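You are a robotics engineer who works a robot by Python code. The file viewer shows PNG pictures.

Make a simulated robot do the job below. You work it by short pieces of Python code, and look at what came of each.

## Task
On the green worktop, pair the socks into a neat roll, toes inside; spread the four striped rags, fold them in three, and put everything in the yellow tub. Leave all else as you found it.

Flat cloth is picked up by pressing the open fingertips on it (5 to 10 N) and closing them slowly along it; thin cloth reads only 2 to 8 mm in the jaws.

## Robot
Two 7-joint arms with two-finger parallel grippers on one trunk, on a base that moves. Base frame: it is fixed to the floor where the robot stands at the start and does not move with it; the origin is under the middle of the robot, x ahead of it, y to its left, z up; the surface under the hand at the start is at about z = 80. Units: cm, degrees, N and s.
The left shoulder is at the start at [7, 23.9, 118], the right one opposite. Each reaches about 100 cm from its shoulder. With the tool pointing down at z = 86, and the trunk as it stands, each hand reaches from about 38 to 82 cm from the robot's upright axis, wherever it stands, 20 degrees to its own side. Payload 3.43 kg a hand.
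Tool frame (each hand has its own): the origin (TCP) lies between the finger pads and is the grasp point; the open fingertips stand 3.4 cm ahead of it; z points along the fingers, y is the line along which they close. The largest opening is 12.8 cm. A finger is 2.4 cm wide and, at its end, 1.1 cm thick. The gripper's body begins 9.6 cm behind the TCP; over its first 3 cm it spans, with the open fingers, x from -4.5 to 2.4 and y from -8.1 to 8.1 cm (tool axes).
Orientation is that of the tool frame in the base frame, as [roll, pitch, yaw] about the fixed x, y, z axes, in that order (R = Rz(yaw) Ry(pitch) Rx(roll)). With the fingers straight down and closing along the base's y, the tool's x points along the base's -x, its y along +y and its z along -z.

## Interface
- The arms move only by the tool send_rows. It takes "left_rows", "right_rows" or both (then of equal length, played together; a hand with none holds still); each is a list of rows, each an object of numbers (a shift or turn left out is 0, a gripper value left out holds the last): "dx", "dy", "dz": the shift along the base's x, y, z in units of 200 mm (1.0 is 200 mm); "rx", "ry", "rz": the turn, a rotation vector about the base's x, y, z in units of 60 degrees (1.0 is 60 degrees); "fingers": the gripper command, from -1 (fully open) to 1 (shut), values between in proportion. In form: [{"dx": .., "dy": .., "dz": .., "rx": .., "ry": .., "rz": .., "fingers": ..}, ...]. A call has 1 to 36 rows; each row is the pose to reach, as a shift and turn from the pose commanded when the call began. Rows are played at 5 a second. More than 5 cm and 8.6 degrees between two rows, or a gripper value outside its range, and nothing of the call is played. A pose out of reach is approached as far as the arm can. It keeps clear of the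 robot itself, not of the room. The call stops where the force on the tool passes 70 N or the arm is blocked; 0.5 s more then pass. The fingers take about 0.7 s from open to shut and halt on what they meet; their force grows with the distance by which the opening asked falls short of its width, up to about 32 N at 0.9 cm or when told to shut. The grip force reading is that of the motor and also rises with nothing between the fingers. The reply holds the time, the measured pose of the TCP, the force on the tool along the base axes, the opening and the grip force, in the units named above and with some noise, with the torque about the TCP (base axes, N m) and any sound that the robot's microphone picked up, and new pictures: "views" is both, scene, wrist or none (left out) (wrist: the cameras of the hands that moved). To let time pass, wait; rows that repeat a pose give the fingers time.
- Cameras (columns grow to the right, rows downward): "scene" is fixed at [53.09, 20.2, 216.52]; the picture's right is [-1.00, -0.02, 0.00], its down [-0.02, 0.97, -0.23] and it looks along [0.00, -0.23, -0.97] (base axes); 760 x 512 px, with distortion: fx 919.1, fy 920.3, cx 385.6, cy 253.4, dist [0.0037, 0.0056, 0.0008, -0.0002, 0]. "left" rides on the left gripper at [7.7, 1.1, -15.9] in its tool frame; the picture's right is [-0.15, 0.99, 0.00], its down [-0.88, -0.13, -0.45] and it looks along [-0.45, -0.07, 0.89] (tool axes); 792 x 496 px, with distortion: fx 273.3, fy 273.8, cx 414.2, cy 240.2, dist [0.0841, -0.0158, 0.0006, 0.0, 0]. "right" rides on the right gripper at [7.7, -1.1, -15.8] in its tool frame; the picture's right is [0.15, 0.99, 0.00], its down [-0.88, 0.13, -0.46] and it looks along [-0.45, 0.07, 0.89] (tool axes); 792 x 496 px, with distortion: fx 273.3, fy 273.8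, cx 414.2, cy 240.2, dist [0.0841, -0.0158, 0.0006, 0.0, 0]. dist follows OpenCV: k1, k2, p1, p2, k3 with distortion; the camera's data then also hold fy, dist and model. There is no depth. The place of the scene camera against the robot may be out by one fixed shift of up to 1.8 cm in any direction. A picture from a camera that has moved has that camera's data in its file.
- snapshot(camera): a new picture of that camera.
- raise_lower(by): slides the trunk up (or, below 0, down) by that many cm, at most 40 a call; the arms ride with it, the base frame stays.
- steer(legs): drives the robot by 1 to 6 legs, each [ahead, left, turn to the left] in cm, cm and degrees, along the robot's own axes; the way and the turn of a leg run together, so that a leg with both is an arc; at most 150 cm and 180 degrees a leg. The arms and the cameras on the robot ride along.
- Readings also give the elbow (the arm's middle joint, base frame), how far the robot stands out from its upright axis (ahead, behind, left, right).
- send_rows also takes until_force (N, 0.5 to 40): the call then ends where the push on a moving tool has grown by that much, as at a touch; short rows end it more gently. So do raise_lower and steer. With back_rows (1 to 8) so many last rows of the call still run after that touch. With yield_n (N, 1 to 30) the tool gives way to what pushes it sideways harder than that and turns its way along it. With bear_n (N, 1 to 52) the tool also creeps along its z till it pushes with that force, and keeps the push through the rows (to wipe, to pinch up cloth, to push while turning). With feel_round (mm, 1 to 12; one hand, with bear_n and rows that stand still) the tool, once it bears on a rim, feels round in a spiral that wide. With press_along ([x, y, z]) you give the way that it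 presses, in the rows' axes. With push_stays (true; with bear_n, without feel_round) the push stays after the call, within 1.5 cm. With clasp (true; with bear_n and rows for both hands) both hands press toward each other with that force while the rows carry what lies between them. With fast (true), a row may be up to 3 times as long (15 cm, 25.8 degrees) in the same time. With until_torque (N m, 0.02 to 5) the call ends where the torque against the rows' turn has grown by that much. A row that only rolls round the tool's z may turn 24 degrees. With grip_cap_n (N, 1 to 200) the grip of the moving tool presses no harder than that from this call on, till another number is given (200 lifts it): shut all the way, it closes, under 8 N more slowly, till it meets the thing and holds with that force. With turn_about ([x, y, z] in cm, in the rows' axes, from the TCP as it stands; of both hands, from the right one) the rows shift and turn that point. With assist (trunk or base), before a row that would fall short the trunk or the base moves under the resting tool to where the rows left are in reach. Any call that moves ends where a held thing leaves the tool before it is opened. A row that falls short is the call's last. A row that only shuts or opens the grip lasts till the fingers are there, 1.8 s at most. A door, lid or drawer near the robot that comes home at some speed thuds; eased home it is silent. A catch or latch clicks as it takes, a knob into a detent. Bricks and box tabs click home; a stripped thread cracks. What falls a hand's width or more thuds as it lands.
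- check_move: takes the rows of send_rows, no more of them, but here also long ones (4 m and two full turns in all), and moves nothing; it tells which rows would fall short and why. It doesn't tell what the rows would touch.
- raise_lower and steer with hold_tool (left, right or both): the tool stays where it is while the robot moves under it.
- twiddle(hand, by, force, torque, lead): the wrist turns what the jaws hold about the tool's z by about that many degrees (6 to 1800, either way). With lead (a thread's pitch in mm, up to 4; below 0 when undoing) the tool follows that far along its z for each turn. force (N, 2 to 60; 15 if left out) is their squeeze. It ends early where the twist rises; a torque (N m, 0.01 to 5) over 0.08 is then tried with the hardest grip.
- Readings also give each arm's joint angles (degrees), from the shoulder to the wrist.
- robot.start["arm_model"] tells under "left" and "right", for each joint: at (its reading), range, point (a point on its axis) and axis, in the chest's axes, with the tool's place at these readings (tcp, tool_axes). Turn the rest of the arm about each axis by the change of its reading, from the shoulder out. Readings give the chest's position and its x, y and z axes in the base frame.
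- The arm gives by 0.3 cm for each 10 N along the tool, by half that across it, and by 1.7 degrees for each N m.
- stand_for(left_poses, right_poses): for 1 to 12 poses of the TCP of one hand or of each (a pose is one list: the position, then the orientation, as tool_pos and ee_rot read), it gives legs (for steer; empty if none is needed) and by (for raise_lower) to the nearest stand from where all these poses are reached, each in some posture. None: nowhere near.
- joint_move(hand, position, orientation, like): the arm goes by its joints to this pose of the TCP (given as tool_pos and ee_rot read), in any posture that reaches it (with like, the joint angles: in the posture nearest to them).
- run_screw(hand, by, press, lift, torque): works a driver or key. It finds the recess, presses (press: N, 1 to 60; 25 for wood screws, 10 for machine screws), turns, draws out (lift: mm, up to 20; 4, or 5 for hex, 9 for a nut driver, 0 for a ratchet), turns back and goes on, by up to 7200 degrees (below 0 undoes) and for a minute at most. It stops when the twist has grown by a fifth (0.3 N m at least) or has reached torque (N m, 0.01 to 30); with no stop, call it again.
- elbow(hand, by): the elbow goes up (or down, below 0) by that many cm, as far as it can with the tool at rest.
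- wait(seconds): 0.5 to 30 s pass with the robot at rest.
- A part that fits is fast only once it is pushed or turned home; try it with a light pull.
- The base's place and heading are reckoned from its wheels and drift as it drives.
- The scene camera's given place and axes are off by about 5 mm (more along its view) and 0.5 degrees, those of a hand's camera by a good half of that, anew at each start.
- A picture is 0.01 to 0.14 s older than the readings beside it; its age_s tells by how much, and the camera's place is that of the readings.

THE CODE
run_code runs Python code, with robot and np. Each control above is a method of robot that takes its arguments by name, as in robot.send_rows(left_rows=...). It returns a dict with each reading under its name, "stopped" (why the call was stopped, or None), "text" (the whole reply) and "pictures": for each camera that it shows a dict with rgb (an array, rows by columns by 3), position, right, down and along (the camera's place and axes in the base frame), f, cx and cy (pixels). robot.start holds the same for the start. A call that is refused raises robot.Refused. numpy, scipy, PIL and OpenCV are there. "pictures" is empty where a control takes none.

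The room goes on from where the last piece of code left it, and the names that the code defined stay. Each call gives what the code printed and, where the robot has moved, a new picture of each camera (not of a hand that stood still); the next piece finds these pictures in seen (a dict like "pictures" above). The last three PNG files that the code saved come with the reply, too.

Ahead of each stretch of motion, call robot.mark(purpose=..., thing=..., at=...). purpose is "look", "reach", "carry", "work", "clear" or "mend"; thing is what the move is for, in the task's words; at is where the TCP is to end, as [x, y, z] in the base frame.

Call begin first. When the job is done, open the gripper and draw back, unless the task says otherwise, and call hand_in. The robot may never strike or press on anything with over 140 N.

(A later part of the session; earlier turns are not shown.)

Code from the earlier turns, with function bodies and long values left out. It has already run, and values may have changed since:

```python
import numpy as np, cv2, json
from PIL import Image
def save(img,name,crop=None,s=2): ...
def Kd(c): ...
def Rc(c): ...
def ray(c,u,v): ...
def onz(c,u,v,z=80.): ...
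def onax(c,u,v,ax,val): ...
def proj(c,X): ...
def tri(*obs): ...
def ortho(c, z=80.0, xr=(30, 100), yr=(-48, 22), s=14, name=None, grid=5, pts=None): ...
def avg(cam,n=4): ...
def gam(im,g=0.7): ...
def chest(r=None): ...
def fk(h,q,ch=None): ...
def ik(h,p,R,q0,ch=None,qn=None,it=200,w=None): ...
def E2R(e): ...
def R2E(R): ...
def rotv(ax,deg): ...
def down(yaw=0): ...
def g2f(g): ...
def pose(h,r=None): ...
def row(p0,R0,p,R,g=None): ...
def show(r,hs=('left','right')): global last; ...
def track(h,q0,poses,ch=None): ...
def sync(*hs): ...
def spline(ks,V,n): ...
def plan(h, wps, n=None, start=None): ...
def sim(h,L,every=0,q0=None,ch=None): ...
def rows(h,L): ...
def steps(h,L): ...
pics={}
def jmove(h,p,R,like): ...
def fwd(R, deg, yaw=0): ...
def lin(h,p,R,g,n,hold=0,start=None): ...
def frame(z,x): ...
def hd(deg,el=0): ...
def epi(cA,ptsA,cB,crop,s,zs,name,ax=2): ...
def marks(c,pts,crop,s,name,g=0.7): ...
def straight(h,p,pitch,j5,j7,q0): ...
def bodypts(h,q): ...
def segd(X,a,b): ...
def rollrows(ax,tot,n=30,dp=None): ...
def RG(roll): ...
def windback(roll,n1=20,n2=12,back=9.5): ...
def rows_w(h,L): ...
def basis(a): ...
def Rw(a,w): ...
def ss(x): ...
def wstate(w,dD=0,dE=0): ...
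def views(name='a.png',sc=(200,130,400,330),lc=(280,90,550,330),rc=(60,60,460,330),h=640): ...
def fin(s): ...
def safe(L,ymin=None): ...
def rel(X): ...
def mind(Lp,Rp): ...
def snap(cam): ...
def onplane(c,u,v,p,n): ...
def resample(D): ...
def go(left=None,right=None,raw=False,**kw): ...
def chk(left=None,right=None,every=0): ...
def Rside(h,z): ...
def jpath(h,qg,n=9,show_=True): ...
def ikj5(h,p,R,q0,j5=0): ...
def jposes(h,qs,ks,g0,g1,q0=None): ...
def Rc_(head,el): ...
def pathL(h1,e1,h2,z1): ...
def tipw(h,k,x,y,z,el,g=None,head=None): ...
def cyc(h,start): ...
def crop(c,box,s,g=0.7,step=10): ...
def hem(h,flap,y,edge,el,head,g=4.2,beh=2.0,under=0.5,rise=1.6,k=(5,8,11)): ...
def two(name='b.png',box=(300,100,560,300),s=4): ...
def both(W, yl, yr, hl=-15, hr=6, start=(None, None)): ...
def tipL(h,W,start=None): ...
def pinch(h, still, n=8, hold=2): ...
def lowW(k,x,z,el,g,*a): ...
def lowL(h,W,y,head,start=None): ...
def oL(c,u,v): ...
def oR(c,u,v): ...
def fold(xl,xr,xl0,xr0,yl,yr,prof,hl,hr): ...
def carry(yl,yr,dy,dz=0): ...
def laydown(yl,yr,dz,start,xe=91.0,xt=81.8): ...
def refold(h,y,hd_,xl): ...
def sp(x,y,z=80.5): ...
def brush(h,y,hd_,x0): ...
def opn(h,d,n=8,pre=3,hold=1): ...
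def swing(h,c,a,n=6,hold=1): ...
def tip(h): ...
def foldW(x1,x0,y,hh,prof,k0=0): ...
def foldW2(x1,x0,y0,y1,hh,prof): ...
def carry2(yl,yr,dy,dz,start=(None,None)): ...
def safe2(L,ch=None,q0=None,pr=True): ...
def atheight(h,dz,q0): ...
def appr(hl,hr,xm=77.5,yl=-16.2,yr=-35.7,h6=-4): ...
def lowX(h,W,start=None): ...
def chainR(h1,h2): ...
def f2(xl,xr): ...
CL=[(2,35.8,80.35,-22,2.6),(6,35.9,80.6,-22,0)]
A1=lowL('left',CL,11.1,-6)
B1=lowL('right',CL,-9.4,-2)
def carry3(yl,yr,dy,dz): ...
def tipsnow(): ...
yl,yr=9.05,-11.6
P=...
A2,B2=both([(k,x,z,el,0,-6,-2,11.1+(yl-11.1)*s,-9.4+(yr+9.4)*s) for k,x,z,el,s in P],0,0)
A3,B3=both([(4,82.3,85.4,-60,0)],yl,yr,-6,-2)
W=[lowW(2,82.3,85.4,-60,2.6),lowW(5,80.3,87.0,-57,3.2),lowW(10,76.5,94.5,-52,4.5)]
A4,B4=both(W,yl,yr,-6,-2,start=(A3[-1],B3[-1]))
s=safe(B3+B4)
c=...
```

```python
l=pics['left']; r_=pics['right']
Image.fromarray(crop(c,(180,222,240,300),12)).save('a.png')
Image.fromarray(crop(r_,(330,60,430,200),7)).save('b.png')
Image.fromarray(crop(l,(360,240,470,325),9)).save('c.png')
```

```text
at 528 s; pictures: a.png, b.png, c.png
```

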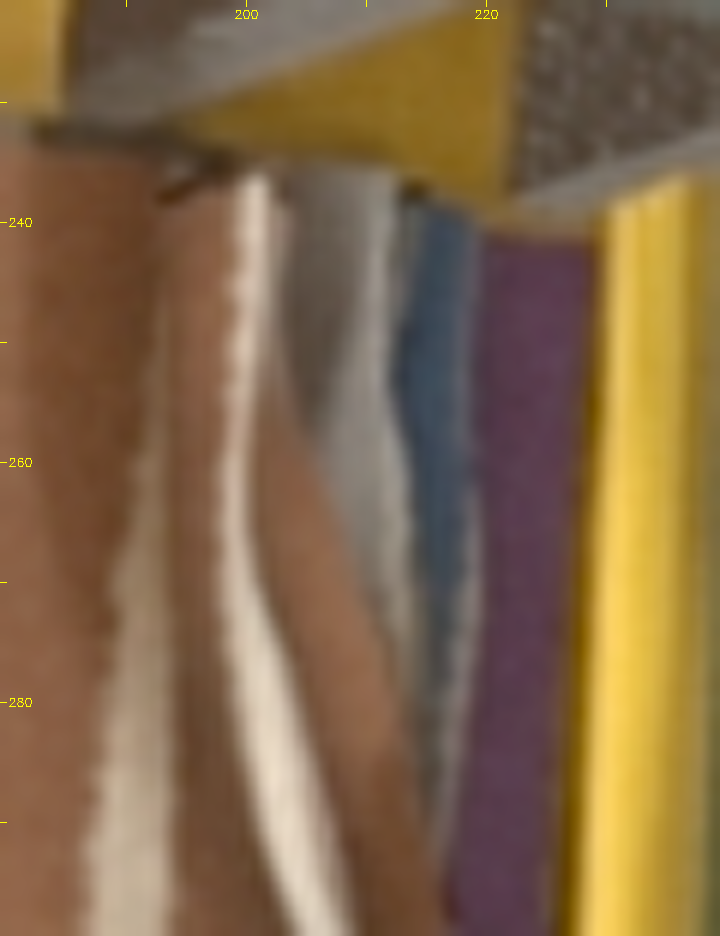

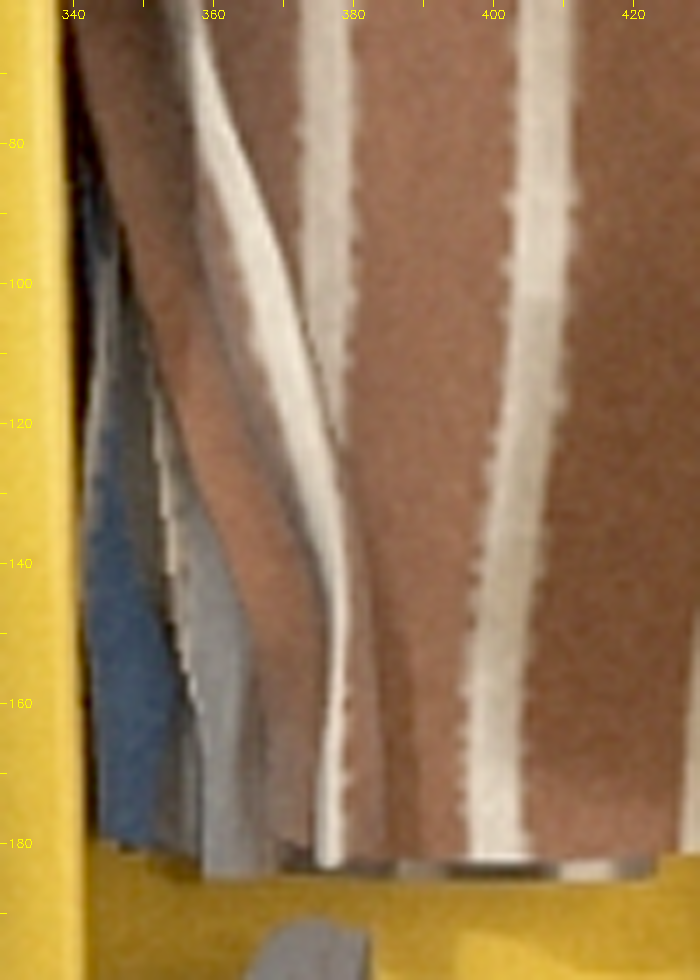

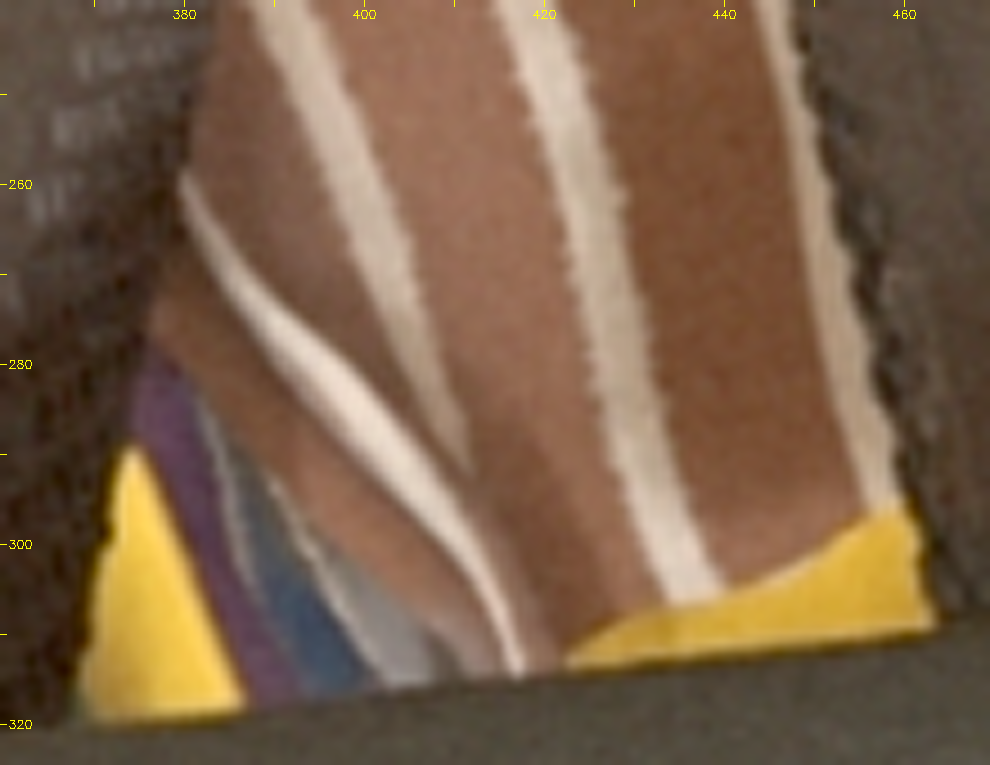

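```python
print('raised corner',tri((c,200.5,236),oR(r_,376.5,183)))
print('ridge mid',tri((c,199,265),oR(r_,378,142)),tri((c,199,265),oL(l,412,300)), tri(oR(r_,378,142),oL(l,412,300)))
print('grey corner',tri((c,211.5,235.5),oR(r_,359,185)))
# stripe ends of the brown rag at the right side
def s2uv(x,y,z=85): return proj(c,np.array([[x,y,z]]))[0]
u=s2uv(86.4,-13.5); print('stripe2 right end',tri((c,*u),oR(r_,400.5,182)),tri((c,*u),oL(l,436.5,306)))
u=s2uv(90.4,-13.5); print('stripe3 right end',tri((c,*u),oR(r_,430,182)))
u=s2uv(85.95,11.3); print('stripe2 left end',tri((c,*u),oL(l,391,150)))
u=s2uv(89.9,10.6); print('stripe3 left end',tri((c,*u),oL(l,422.5,146)))
```

```text
raised corner (array([ 80.92, -12.69,  86.43]), [0.04, 0.04])
ridge mid (array([80.86, -8.48, 86.37]), [0.08, 0.08]) (array([81.29, -8.71, 84.81]), [0.11, 0.11]) (array([81.63, -8.84, 84.8 ]), [0.21, 0.21])
grey corner (array([ 79.56, -13.14,  85.2 ]), [0.01, 0.01])
stripe2 right end (array([ 86.95, -14.18,  82.75]), [0.09, 0.09]) (array([ 86.28, -14.  ,  83.74]), [0.46, 0.46])
stripe3 right end (array([ 90.51, -13.85,  84.49]), [0.21, 0.21])
stripe2 left end (array([86.84, 10.87, 81.12]), [0.16, 0.16])
stripe3 left end (array([90.4 , 10.28, 82.98]), [0.17, 0.17])
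at 528 s; pictures: none, as the robot has not moved
```

```python
def cornerW(k,x,y,z,el,g=0,head=-2):
    e=np.radians(el); return (k,x-(1.1+g/2)*np.sin(e),y,z+0.3+(1.1+g/2)*np.cos(e),el,g,head)
B=tipL('right',[cornerW(5,82.6,-10.8,90.0,-58,0.6),cornerW(8,83.0,-10.6,86.6,-60),cornerW(10,82.4,-10.6,85.5,-61),cornerW(13,80.8,-10.6,84.8,-63)])
B2=tipL('right',[cornerW(4,80.6,-10.6,83.3,-63)],start=B[-1])
chk(None,B+B2); s=safe(B+B2)
if s>3:
    robot.mark(purpose='work',thing='brown striped rag',at=[float(v) for v in B2[-1][0]])
    r=go(None,B)
    r=go(None,B2,until_force=3.5)
    two('b.png',(280,60,560,320),3)
    c=snap('scene'); ortho(c,84,(72,100),(-34,18),18,'a.png',grid=2)
```

```text
steps right 17 (np.float64(1.91), np.float64(1.47))
 sim right err 0.01 margins [108.  21. 113.  48. 150.  35.  57.] q end [ 47.1  -1.5 -34.2  51.5  14.3 -68.  110.5] elb end [ 36.7 -18.8 109.1] elb y -23.2 -18.6 zmin 106.1
 check: every row is in reach
 shelf clearance 6.1 elbow end [ 36.7 -18.8 109.1]
t 531.4 stopped: None chest [1.4, 8.92, 136.28]
  R [80.1, -10.65, 88.34] [153.0, 0.1, 87.9] F [0.5, 1.4, -1.5] gap 0.0 gf 25.0 q [46.6, -0.8, -33.8, 55.6, 13.9, -70.9, 111.0] elb [36.3, -19.3, 108.89]
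   right joints allow a turn about the tool's z of : [80.0, -320.0]
t 532.8 stopped: None chest [1.4, 8.92, 136.28]
  R [79.89, -10.63, 86.85] [153.0, 0.1, 87.9] F [0.3, 1.0, -0.3] gap 0.0 gf 24.8 q [46.0, -1.1, -33.8, 53.9, 13.5, -69.0, 110.8] elb [36.1, -19.0, 108.5]
   right joints allow a turn about the tool's z of : [80.0, -320.0]
at 533 s; pictures: scene, right, b.png, a.png
```

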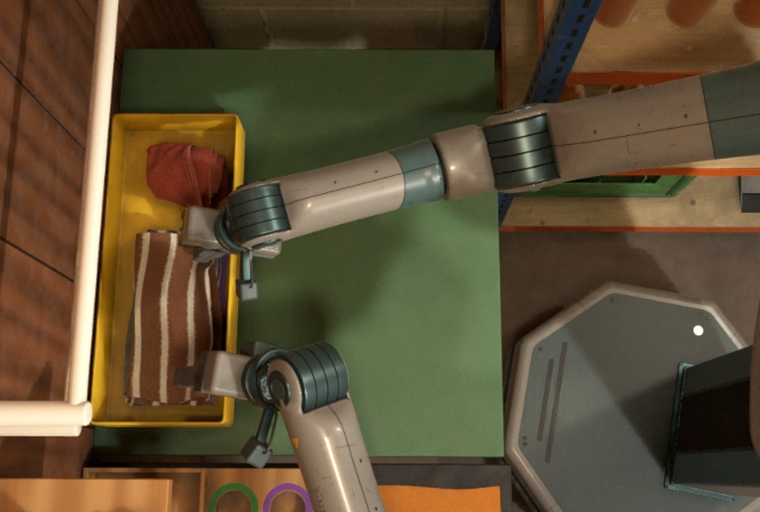

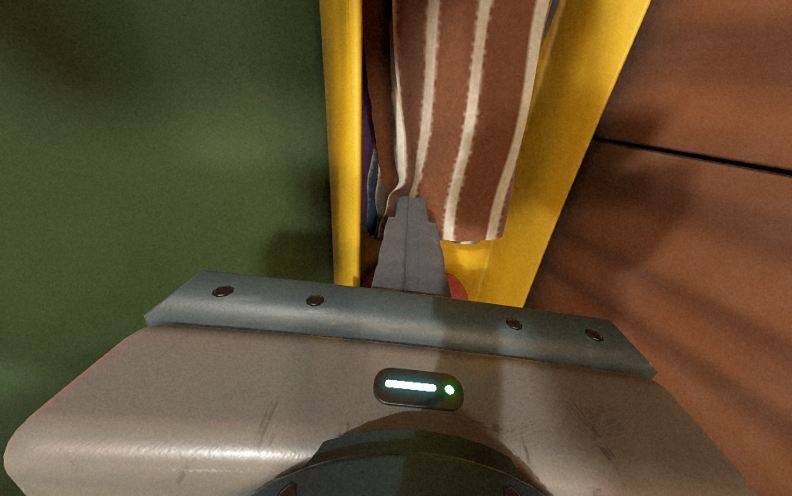

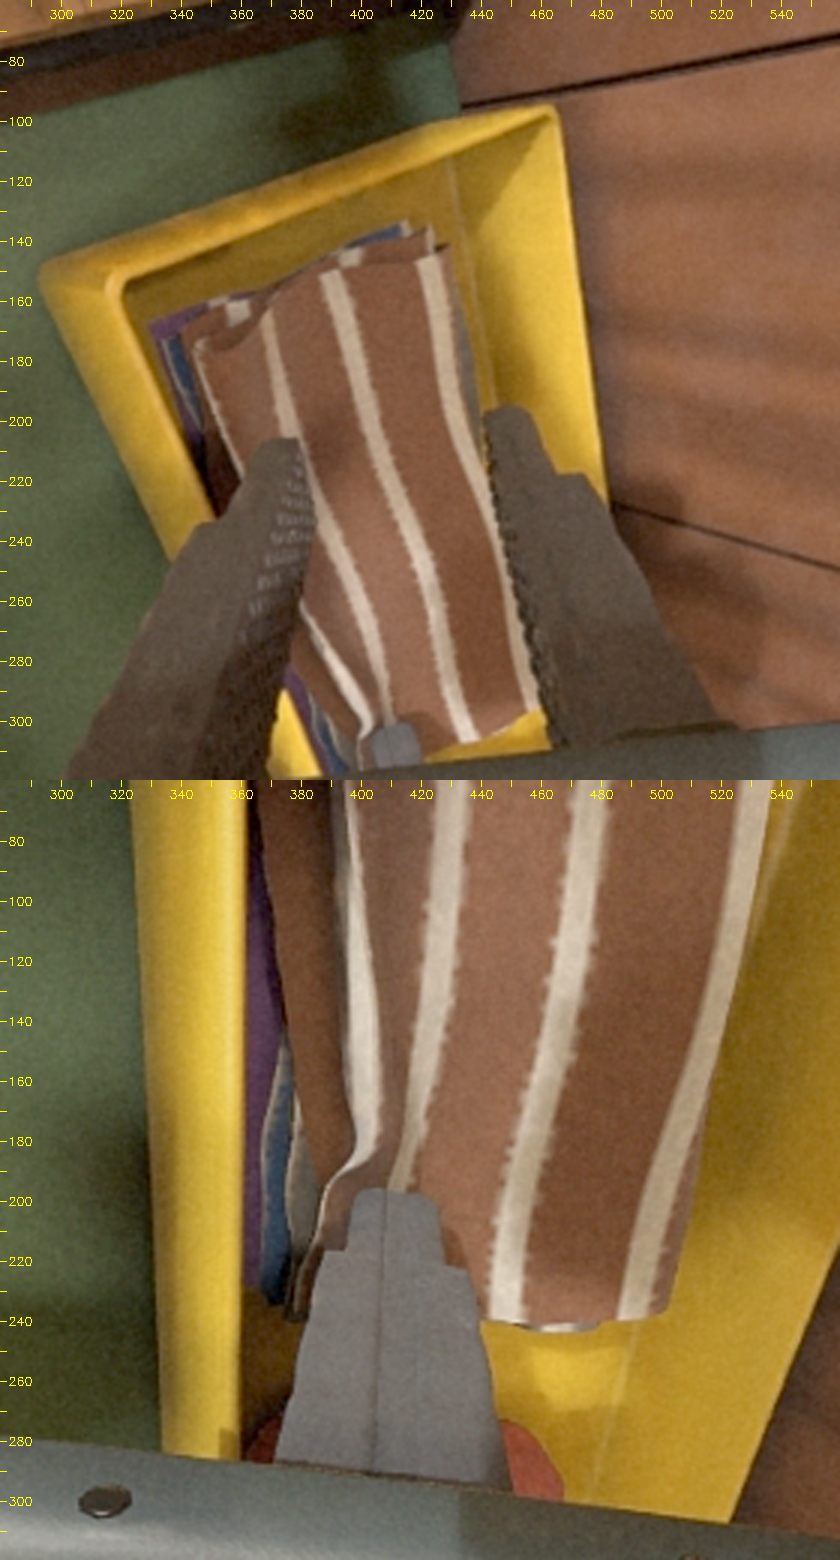

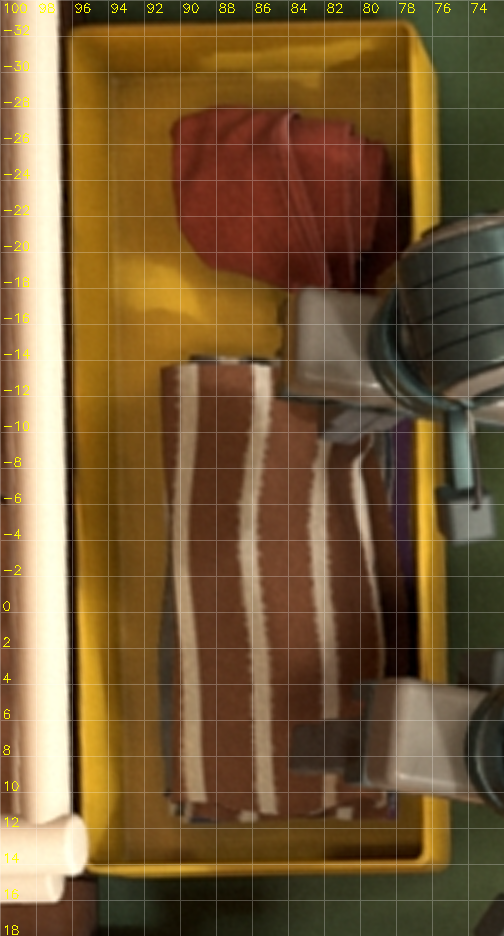

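```python
B=tipL('right',[cornerW(3,80.1,-10.5,82.9,-60),cornerW(5,80.0,-10.5,82.3,-59)])
r=go(None,B,until_force=4)
t=tip('right')
B=tipL('right',[(3,t[0]-0.3,t[1],t[2]+2.5,-59,0.3,-2),(9,77.5,-11.0,95.5,-52,4.5,-2)])
if safe(B)>3:
    robot.mark(purpose='clear',thing='brown striped rag',at=[float(v) for v in B[-1][0]])
    r=go(None,B)
    two('b.png',(280,20,560,320),3)
    c=snap('scene'); ortho(c,84,(72,100),(-34,18),18,'a.png',grid=2)
```

```text
t 535.0 stopped: None chest [1.37, 8.93, 136.28]
  R [79.1, -10.52, 85.82] [149.2, 0.0, 87.9] F [1.0, 1.2, 0.7] gap 0.0 gf 24.7 q [42.3, 0.2, -34.2, 58.5, 10.9, -66.1, 112.6] elb [34.1, -19.6, 106.5]
   right joints allow a turn about the tool's z of : [80.0, -340.0]
 shelf clearance 6.0 elbow end [ 31.9 -23.2 105. ]
t 538.2 stopped: None chest [1.37, 8.9, 136.3]
  R [75.4, -11.02, 97.86] [142.1, -0.1, 88.0] F [-0.3, 1.9, -2.1] gap 4.54 gf 0.1 q [39.1, 5.9, -33.7, 86.7, 9.9, -81.7, 116.4] elb [31.6, -23.6, 104.8]
   right joints allow a turn about the tool's z of : [80.0, -360.0]
at 538 s; pictures: scene, right, b.png, a.png
```

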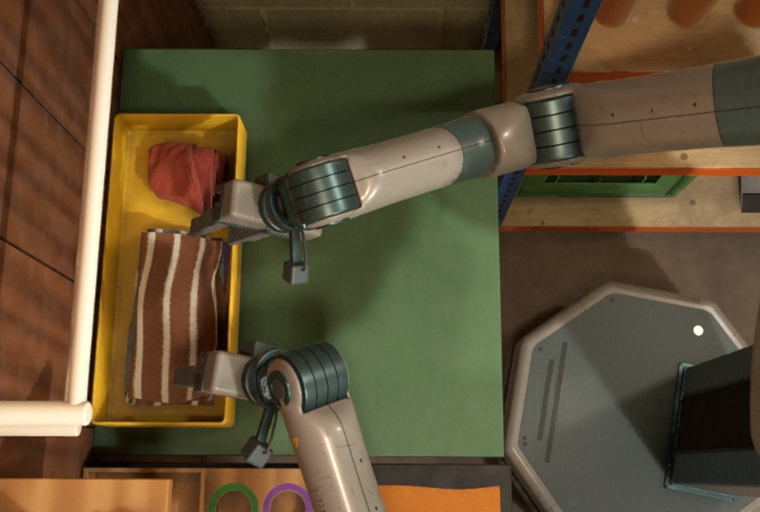

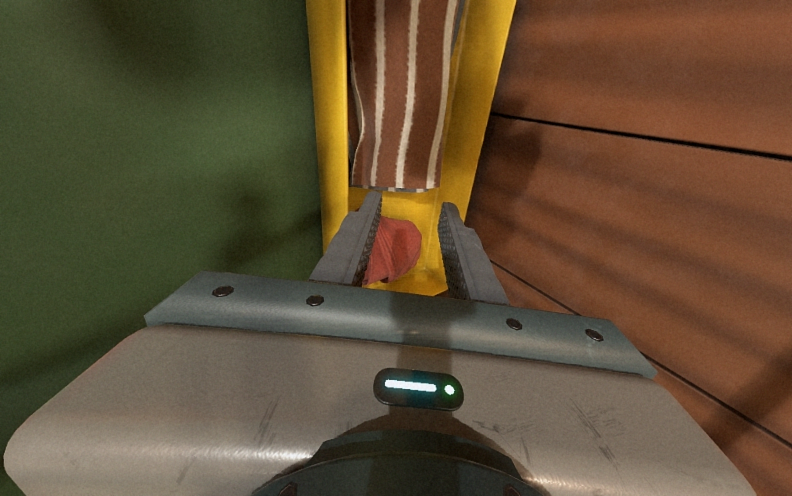

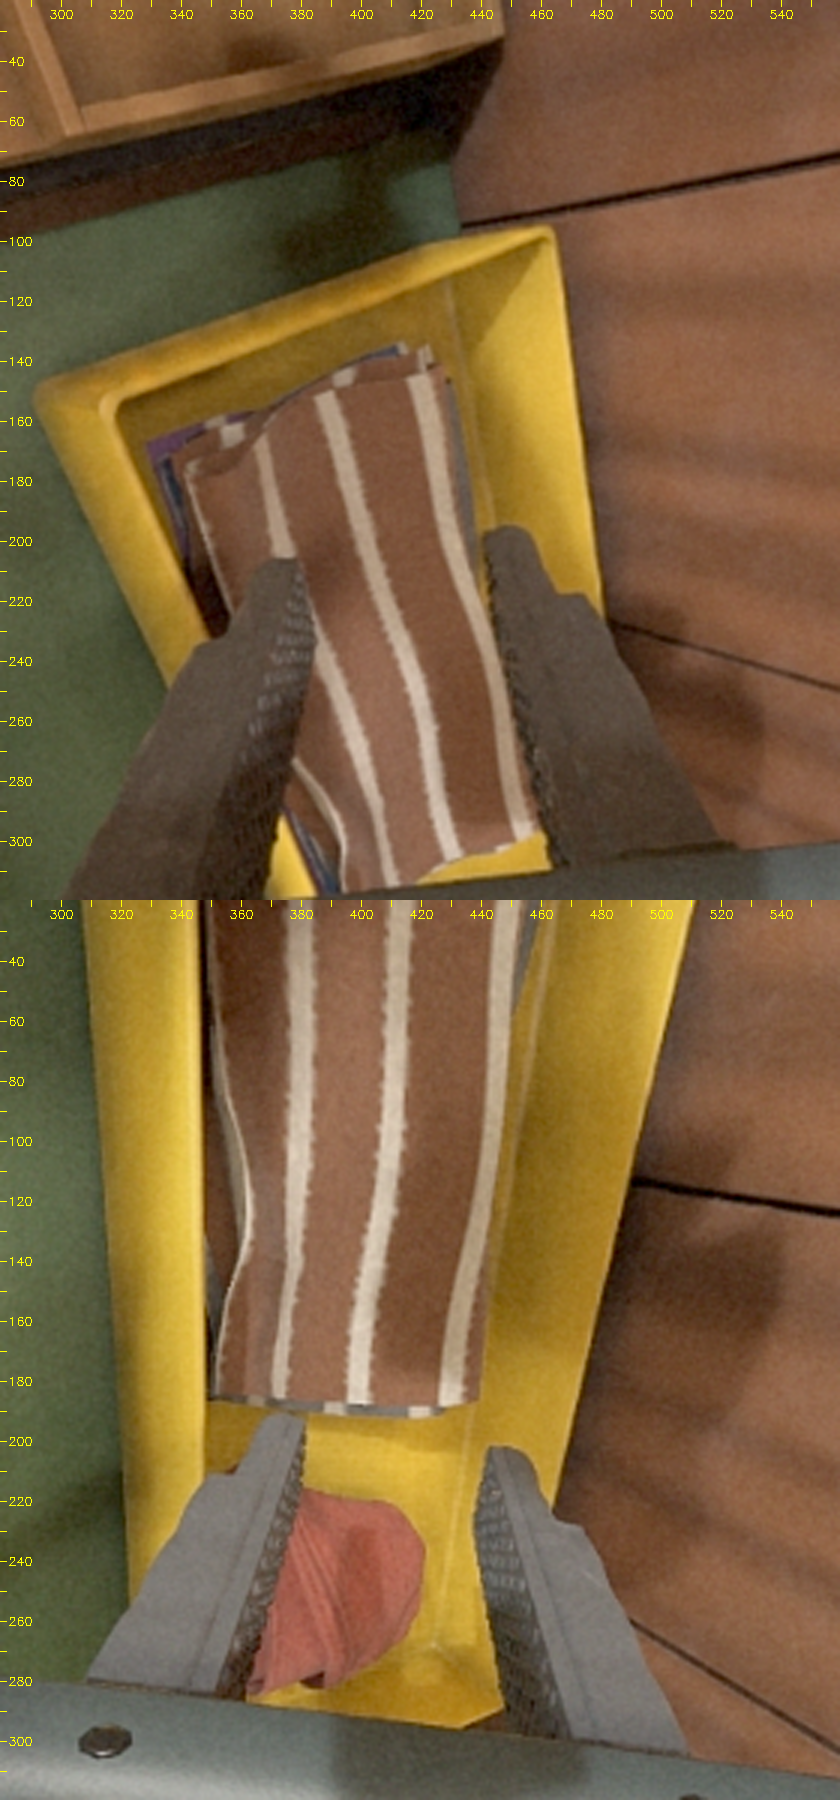

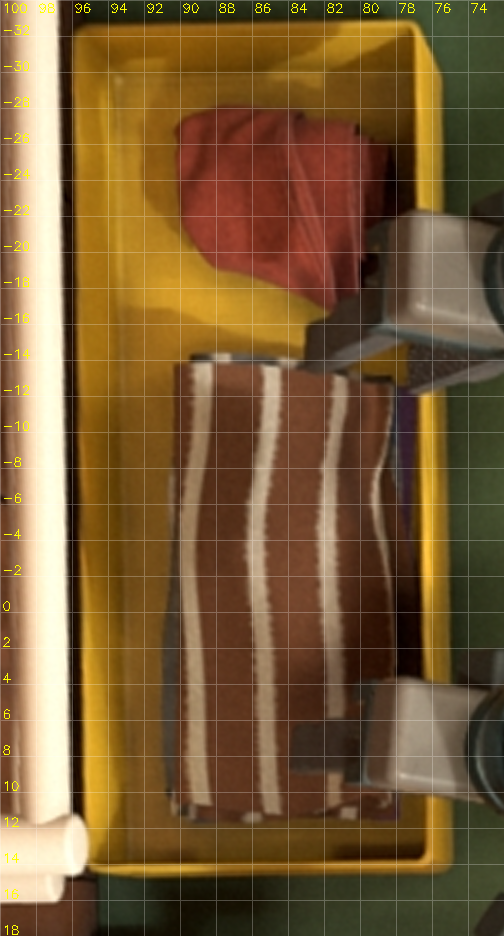

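```python
A=tipL('left',[(5,71,10,99,-50,8,-6),(11,60,12,102,-48,12.8,-6)])
B=tipL('right',[(5,71,-10,99,-50,8,-4),(11,60,-9,102,-48,12.8,-7)])
chk(A,B); s=safe(B); print(mind(A,B))
if s>3:
    robot.mark(purpose='clear',thing='yellow tub',at=[float(v) for v in A[-1][0]])
    r=go(A,B)
    c=snap('scene'); ortho(c,84,(70,100),(-36,18),19,'a.png',grid=2)
```

```text
steps left 11 (np.float64(2.41), np.float64(0.48))
 sim left err 0 margins [115.  50.  77.  11. 139.   9. 148.] q end [  49.3   32.6  -69.7  132.7   17.7 -106.1  -10.6] elb end [ 44.4  46.3 112.6] elb y 41.8 46.3 zmin 112.6
 steps right 11 (np.float64(2.4), np.float64(0.74))
 sim right err 0.01 margins [ 93.  29. 109.  19. 154.   9.  46.] q end [  26.9    8.9  -37.6  124.6   -0.7 -106.   125.8] elb end [ 23.9 -24.2  99.5] elb y -24.3 -23.5 zmin 99.5
 check: every row is in reach
 shelf clearance 4.9 elbow end [ 23.9 -24.2  99.5]
[9. 8. 8. 8. 8. 8. 8. 8. 8. 8. 8.]
t 540.9 stopped: None chest [1.2, 8.93, 136.24]
  L [57.75, 12.32, 104.31] [138.3, 0.0, 84.0] F [-1.0, 0.4, 0.2] gap 12.75 gf 0.1 q [49.3, 32.6, -69.7, 133.2, 17.9, -106.5, -10.4] elb [44.4, 46.3, 112.5]
  R [57.66, -8.77, 104.25] [137.8, -0.3, 83.1] F [0.6, 2.1, -2.2] gap 12.81 gf 0.1 q [26.2, 9.0, -37.4, 125.4, -1.0, -105.8, 125.7] elb [23.4, -24.2, 99.2]
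   left joints allow a turn about the tool's z of : [230.0, -180.0]
   right joints allow a turn about the tool's z of : [50.0, -360.0]
at 541 s; pictures: scene, right, left, a.png
```

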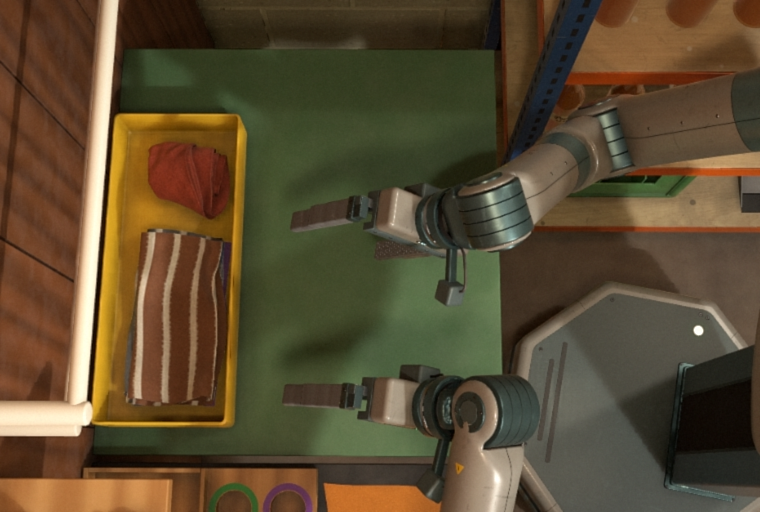

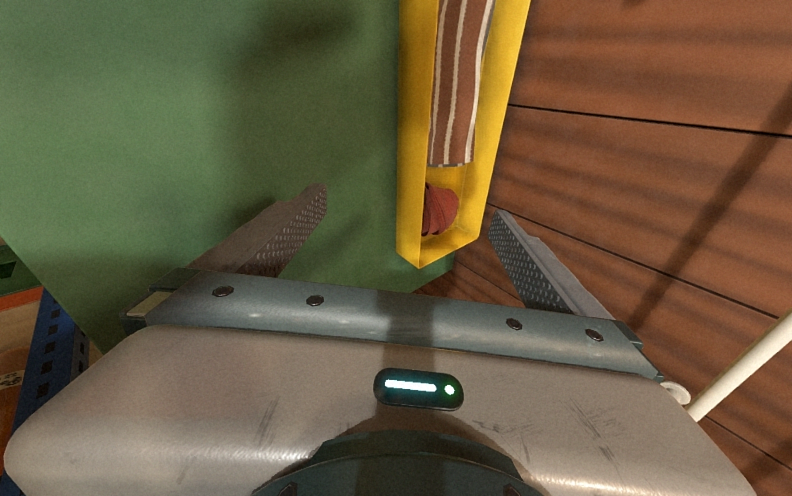

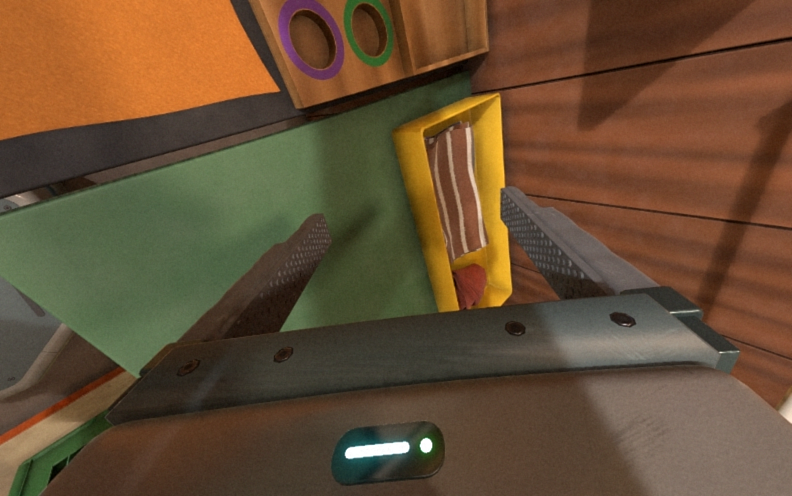

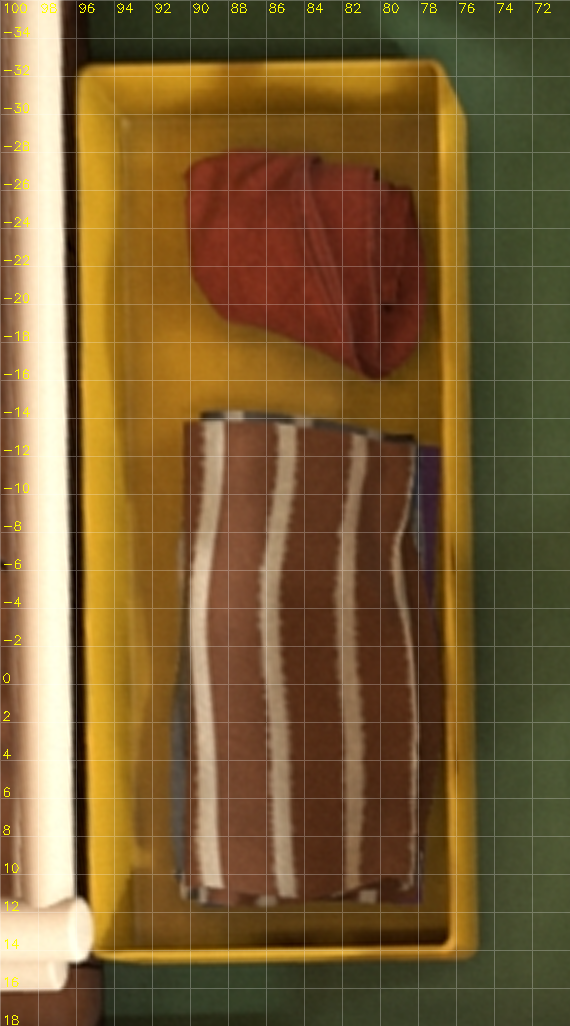

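```python
s0=robot.start['pictures'].get('scene') if robot.start.get('pictures') else None
if s0 is not None:
    Image.fromarray(np.vstack([s0['rgb'],c['rgb']])).save('a.png')
else: print(list(robot.start.keys()))
Image.fromarray(crop(c,(135,125,245,230),8)).save('b.png')
```

```text
at 541 s; pictures: a.png, b.png
```

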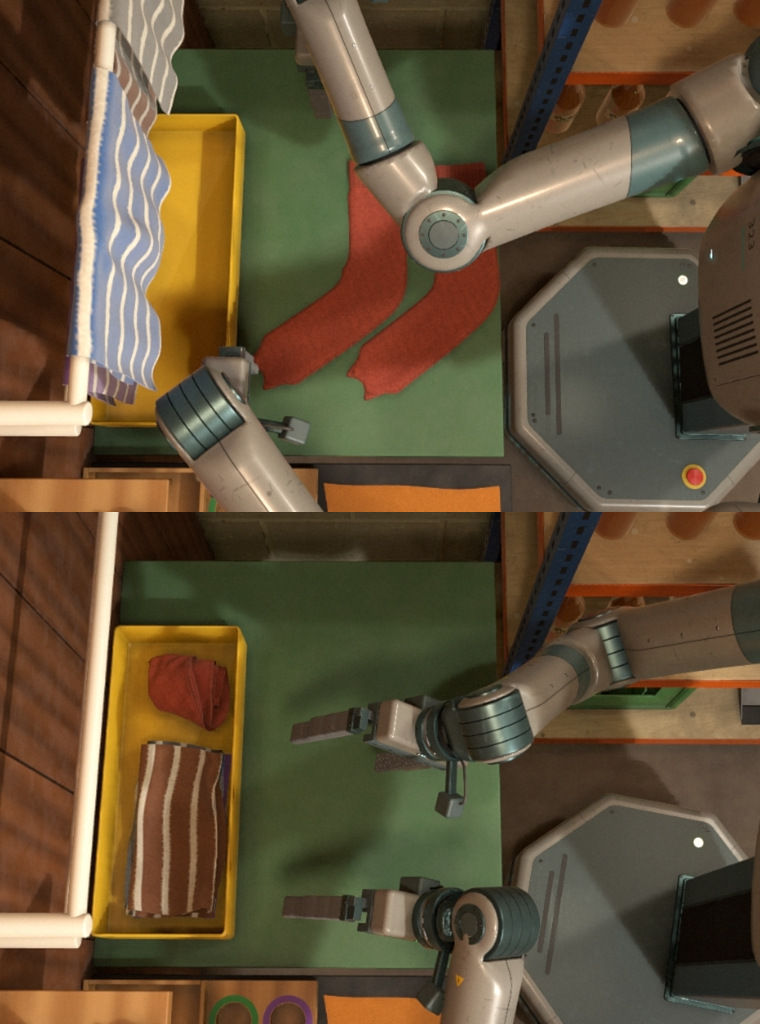

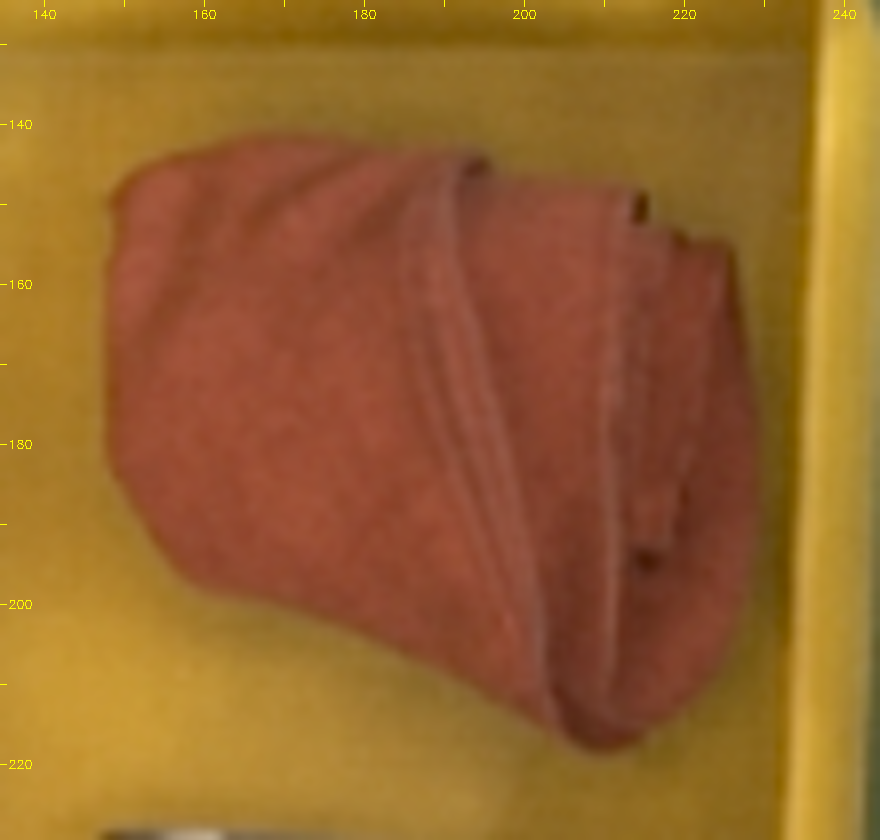

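Request:
hand_in()

```text
Handed in.
```

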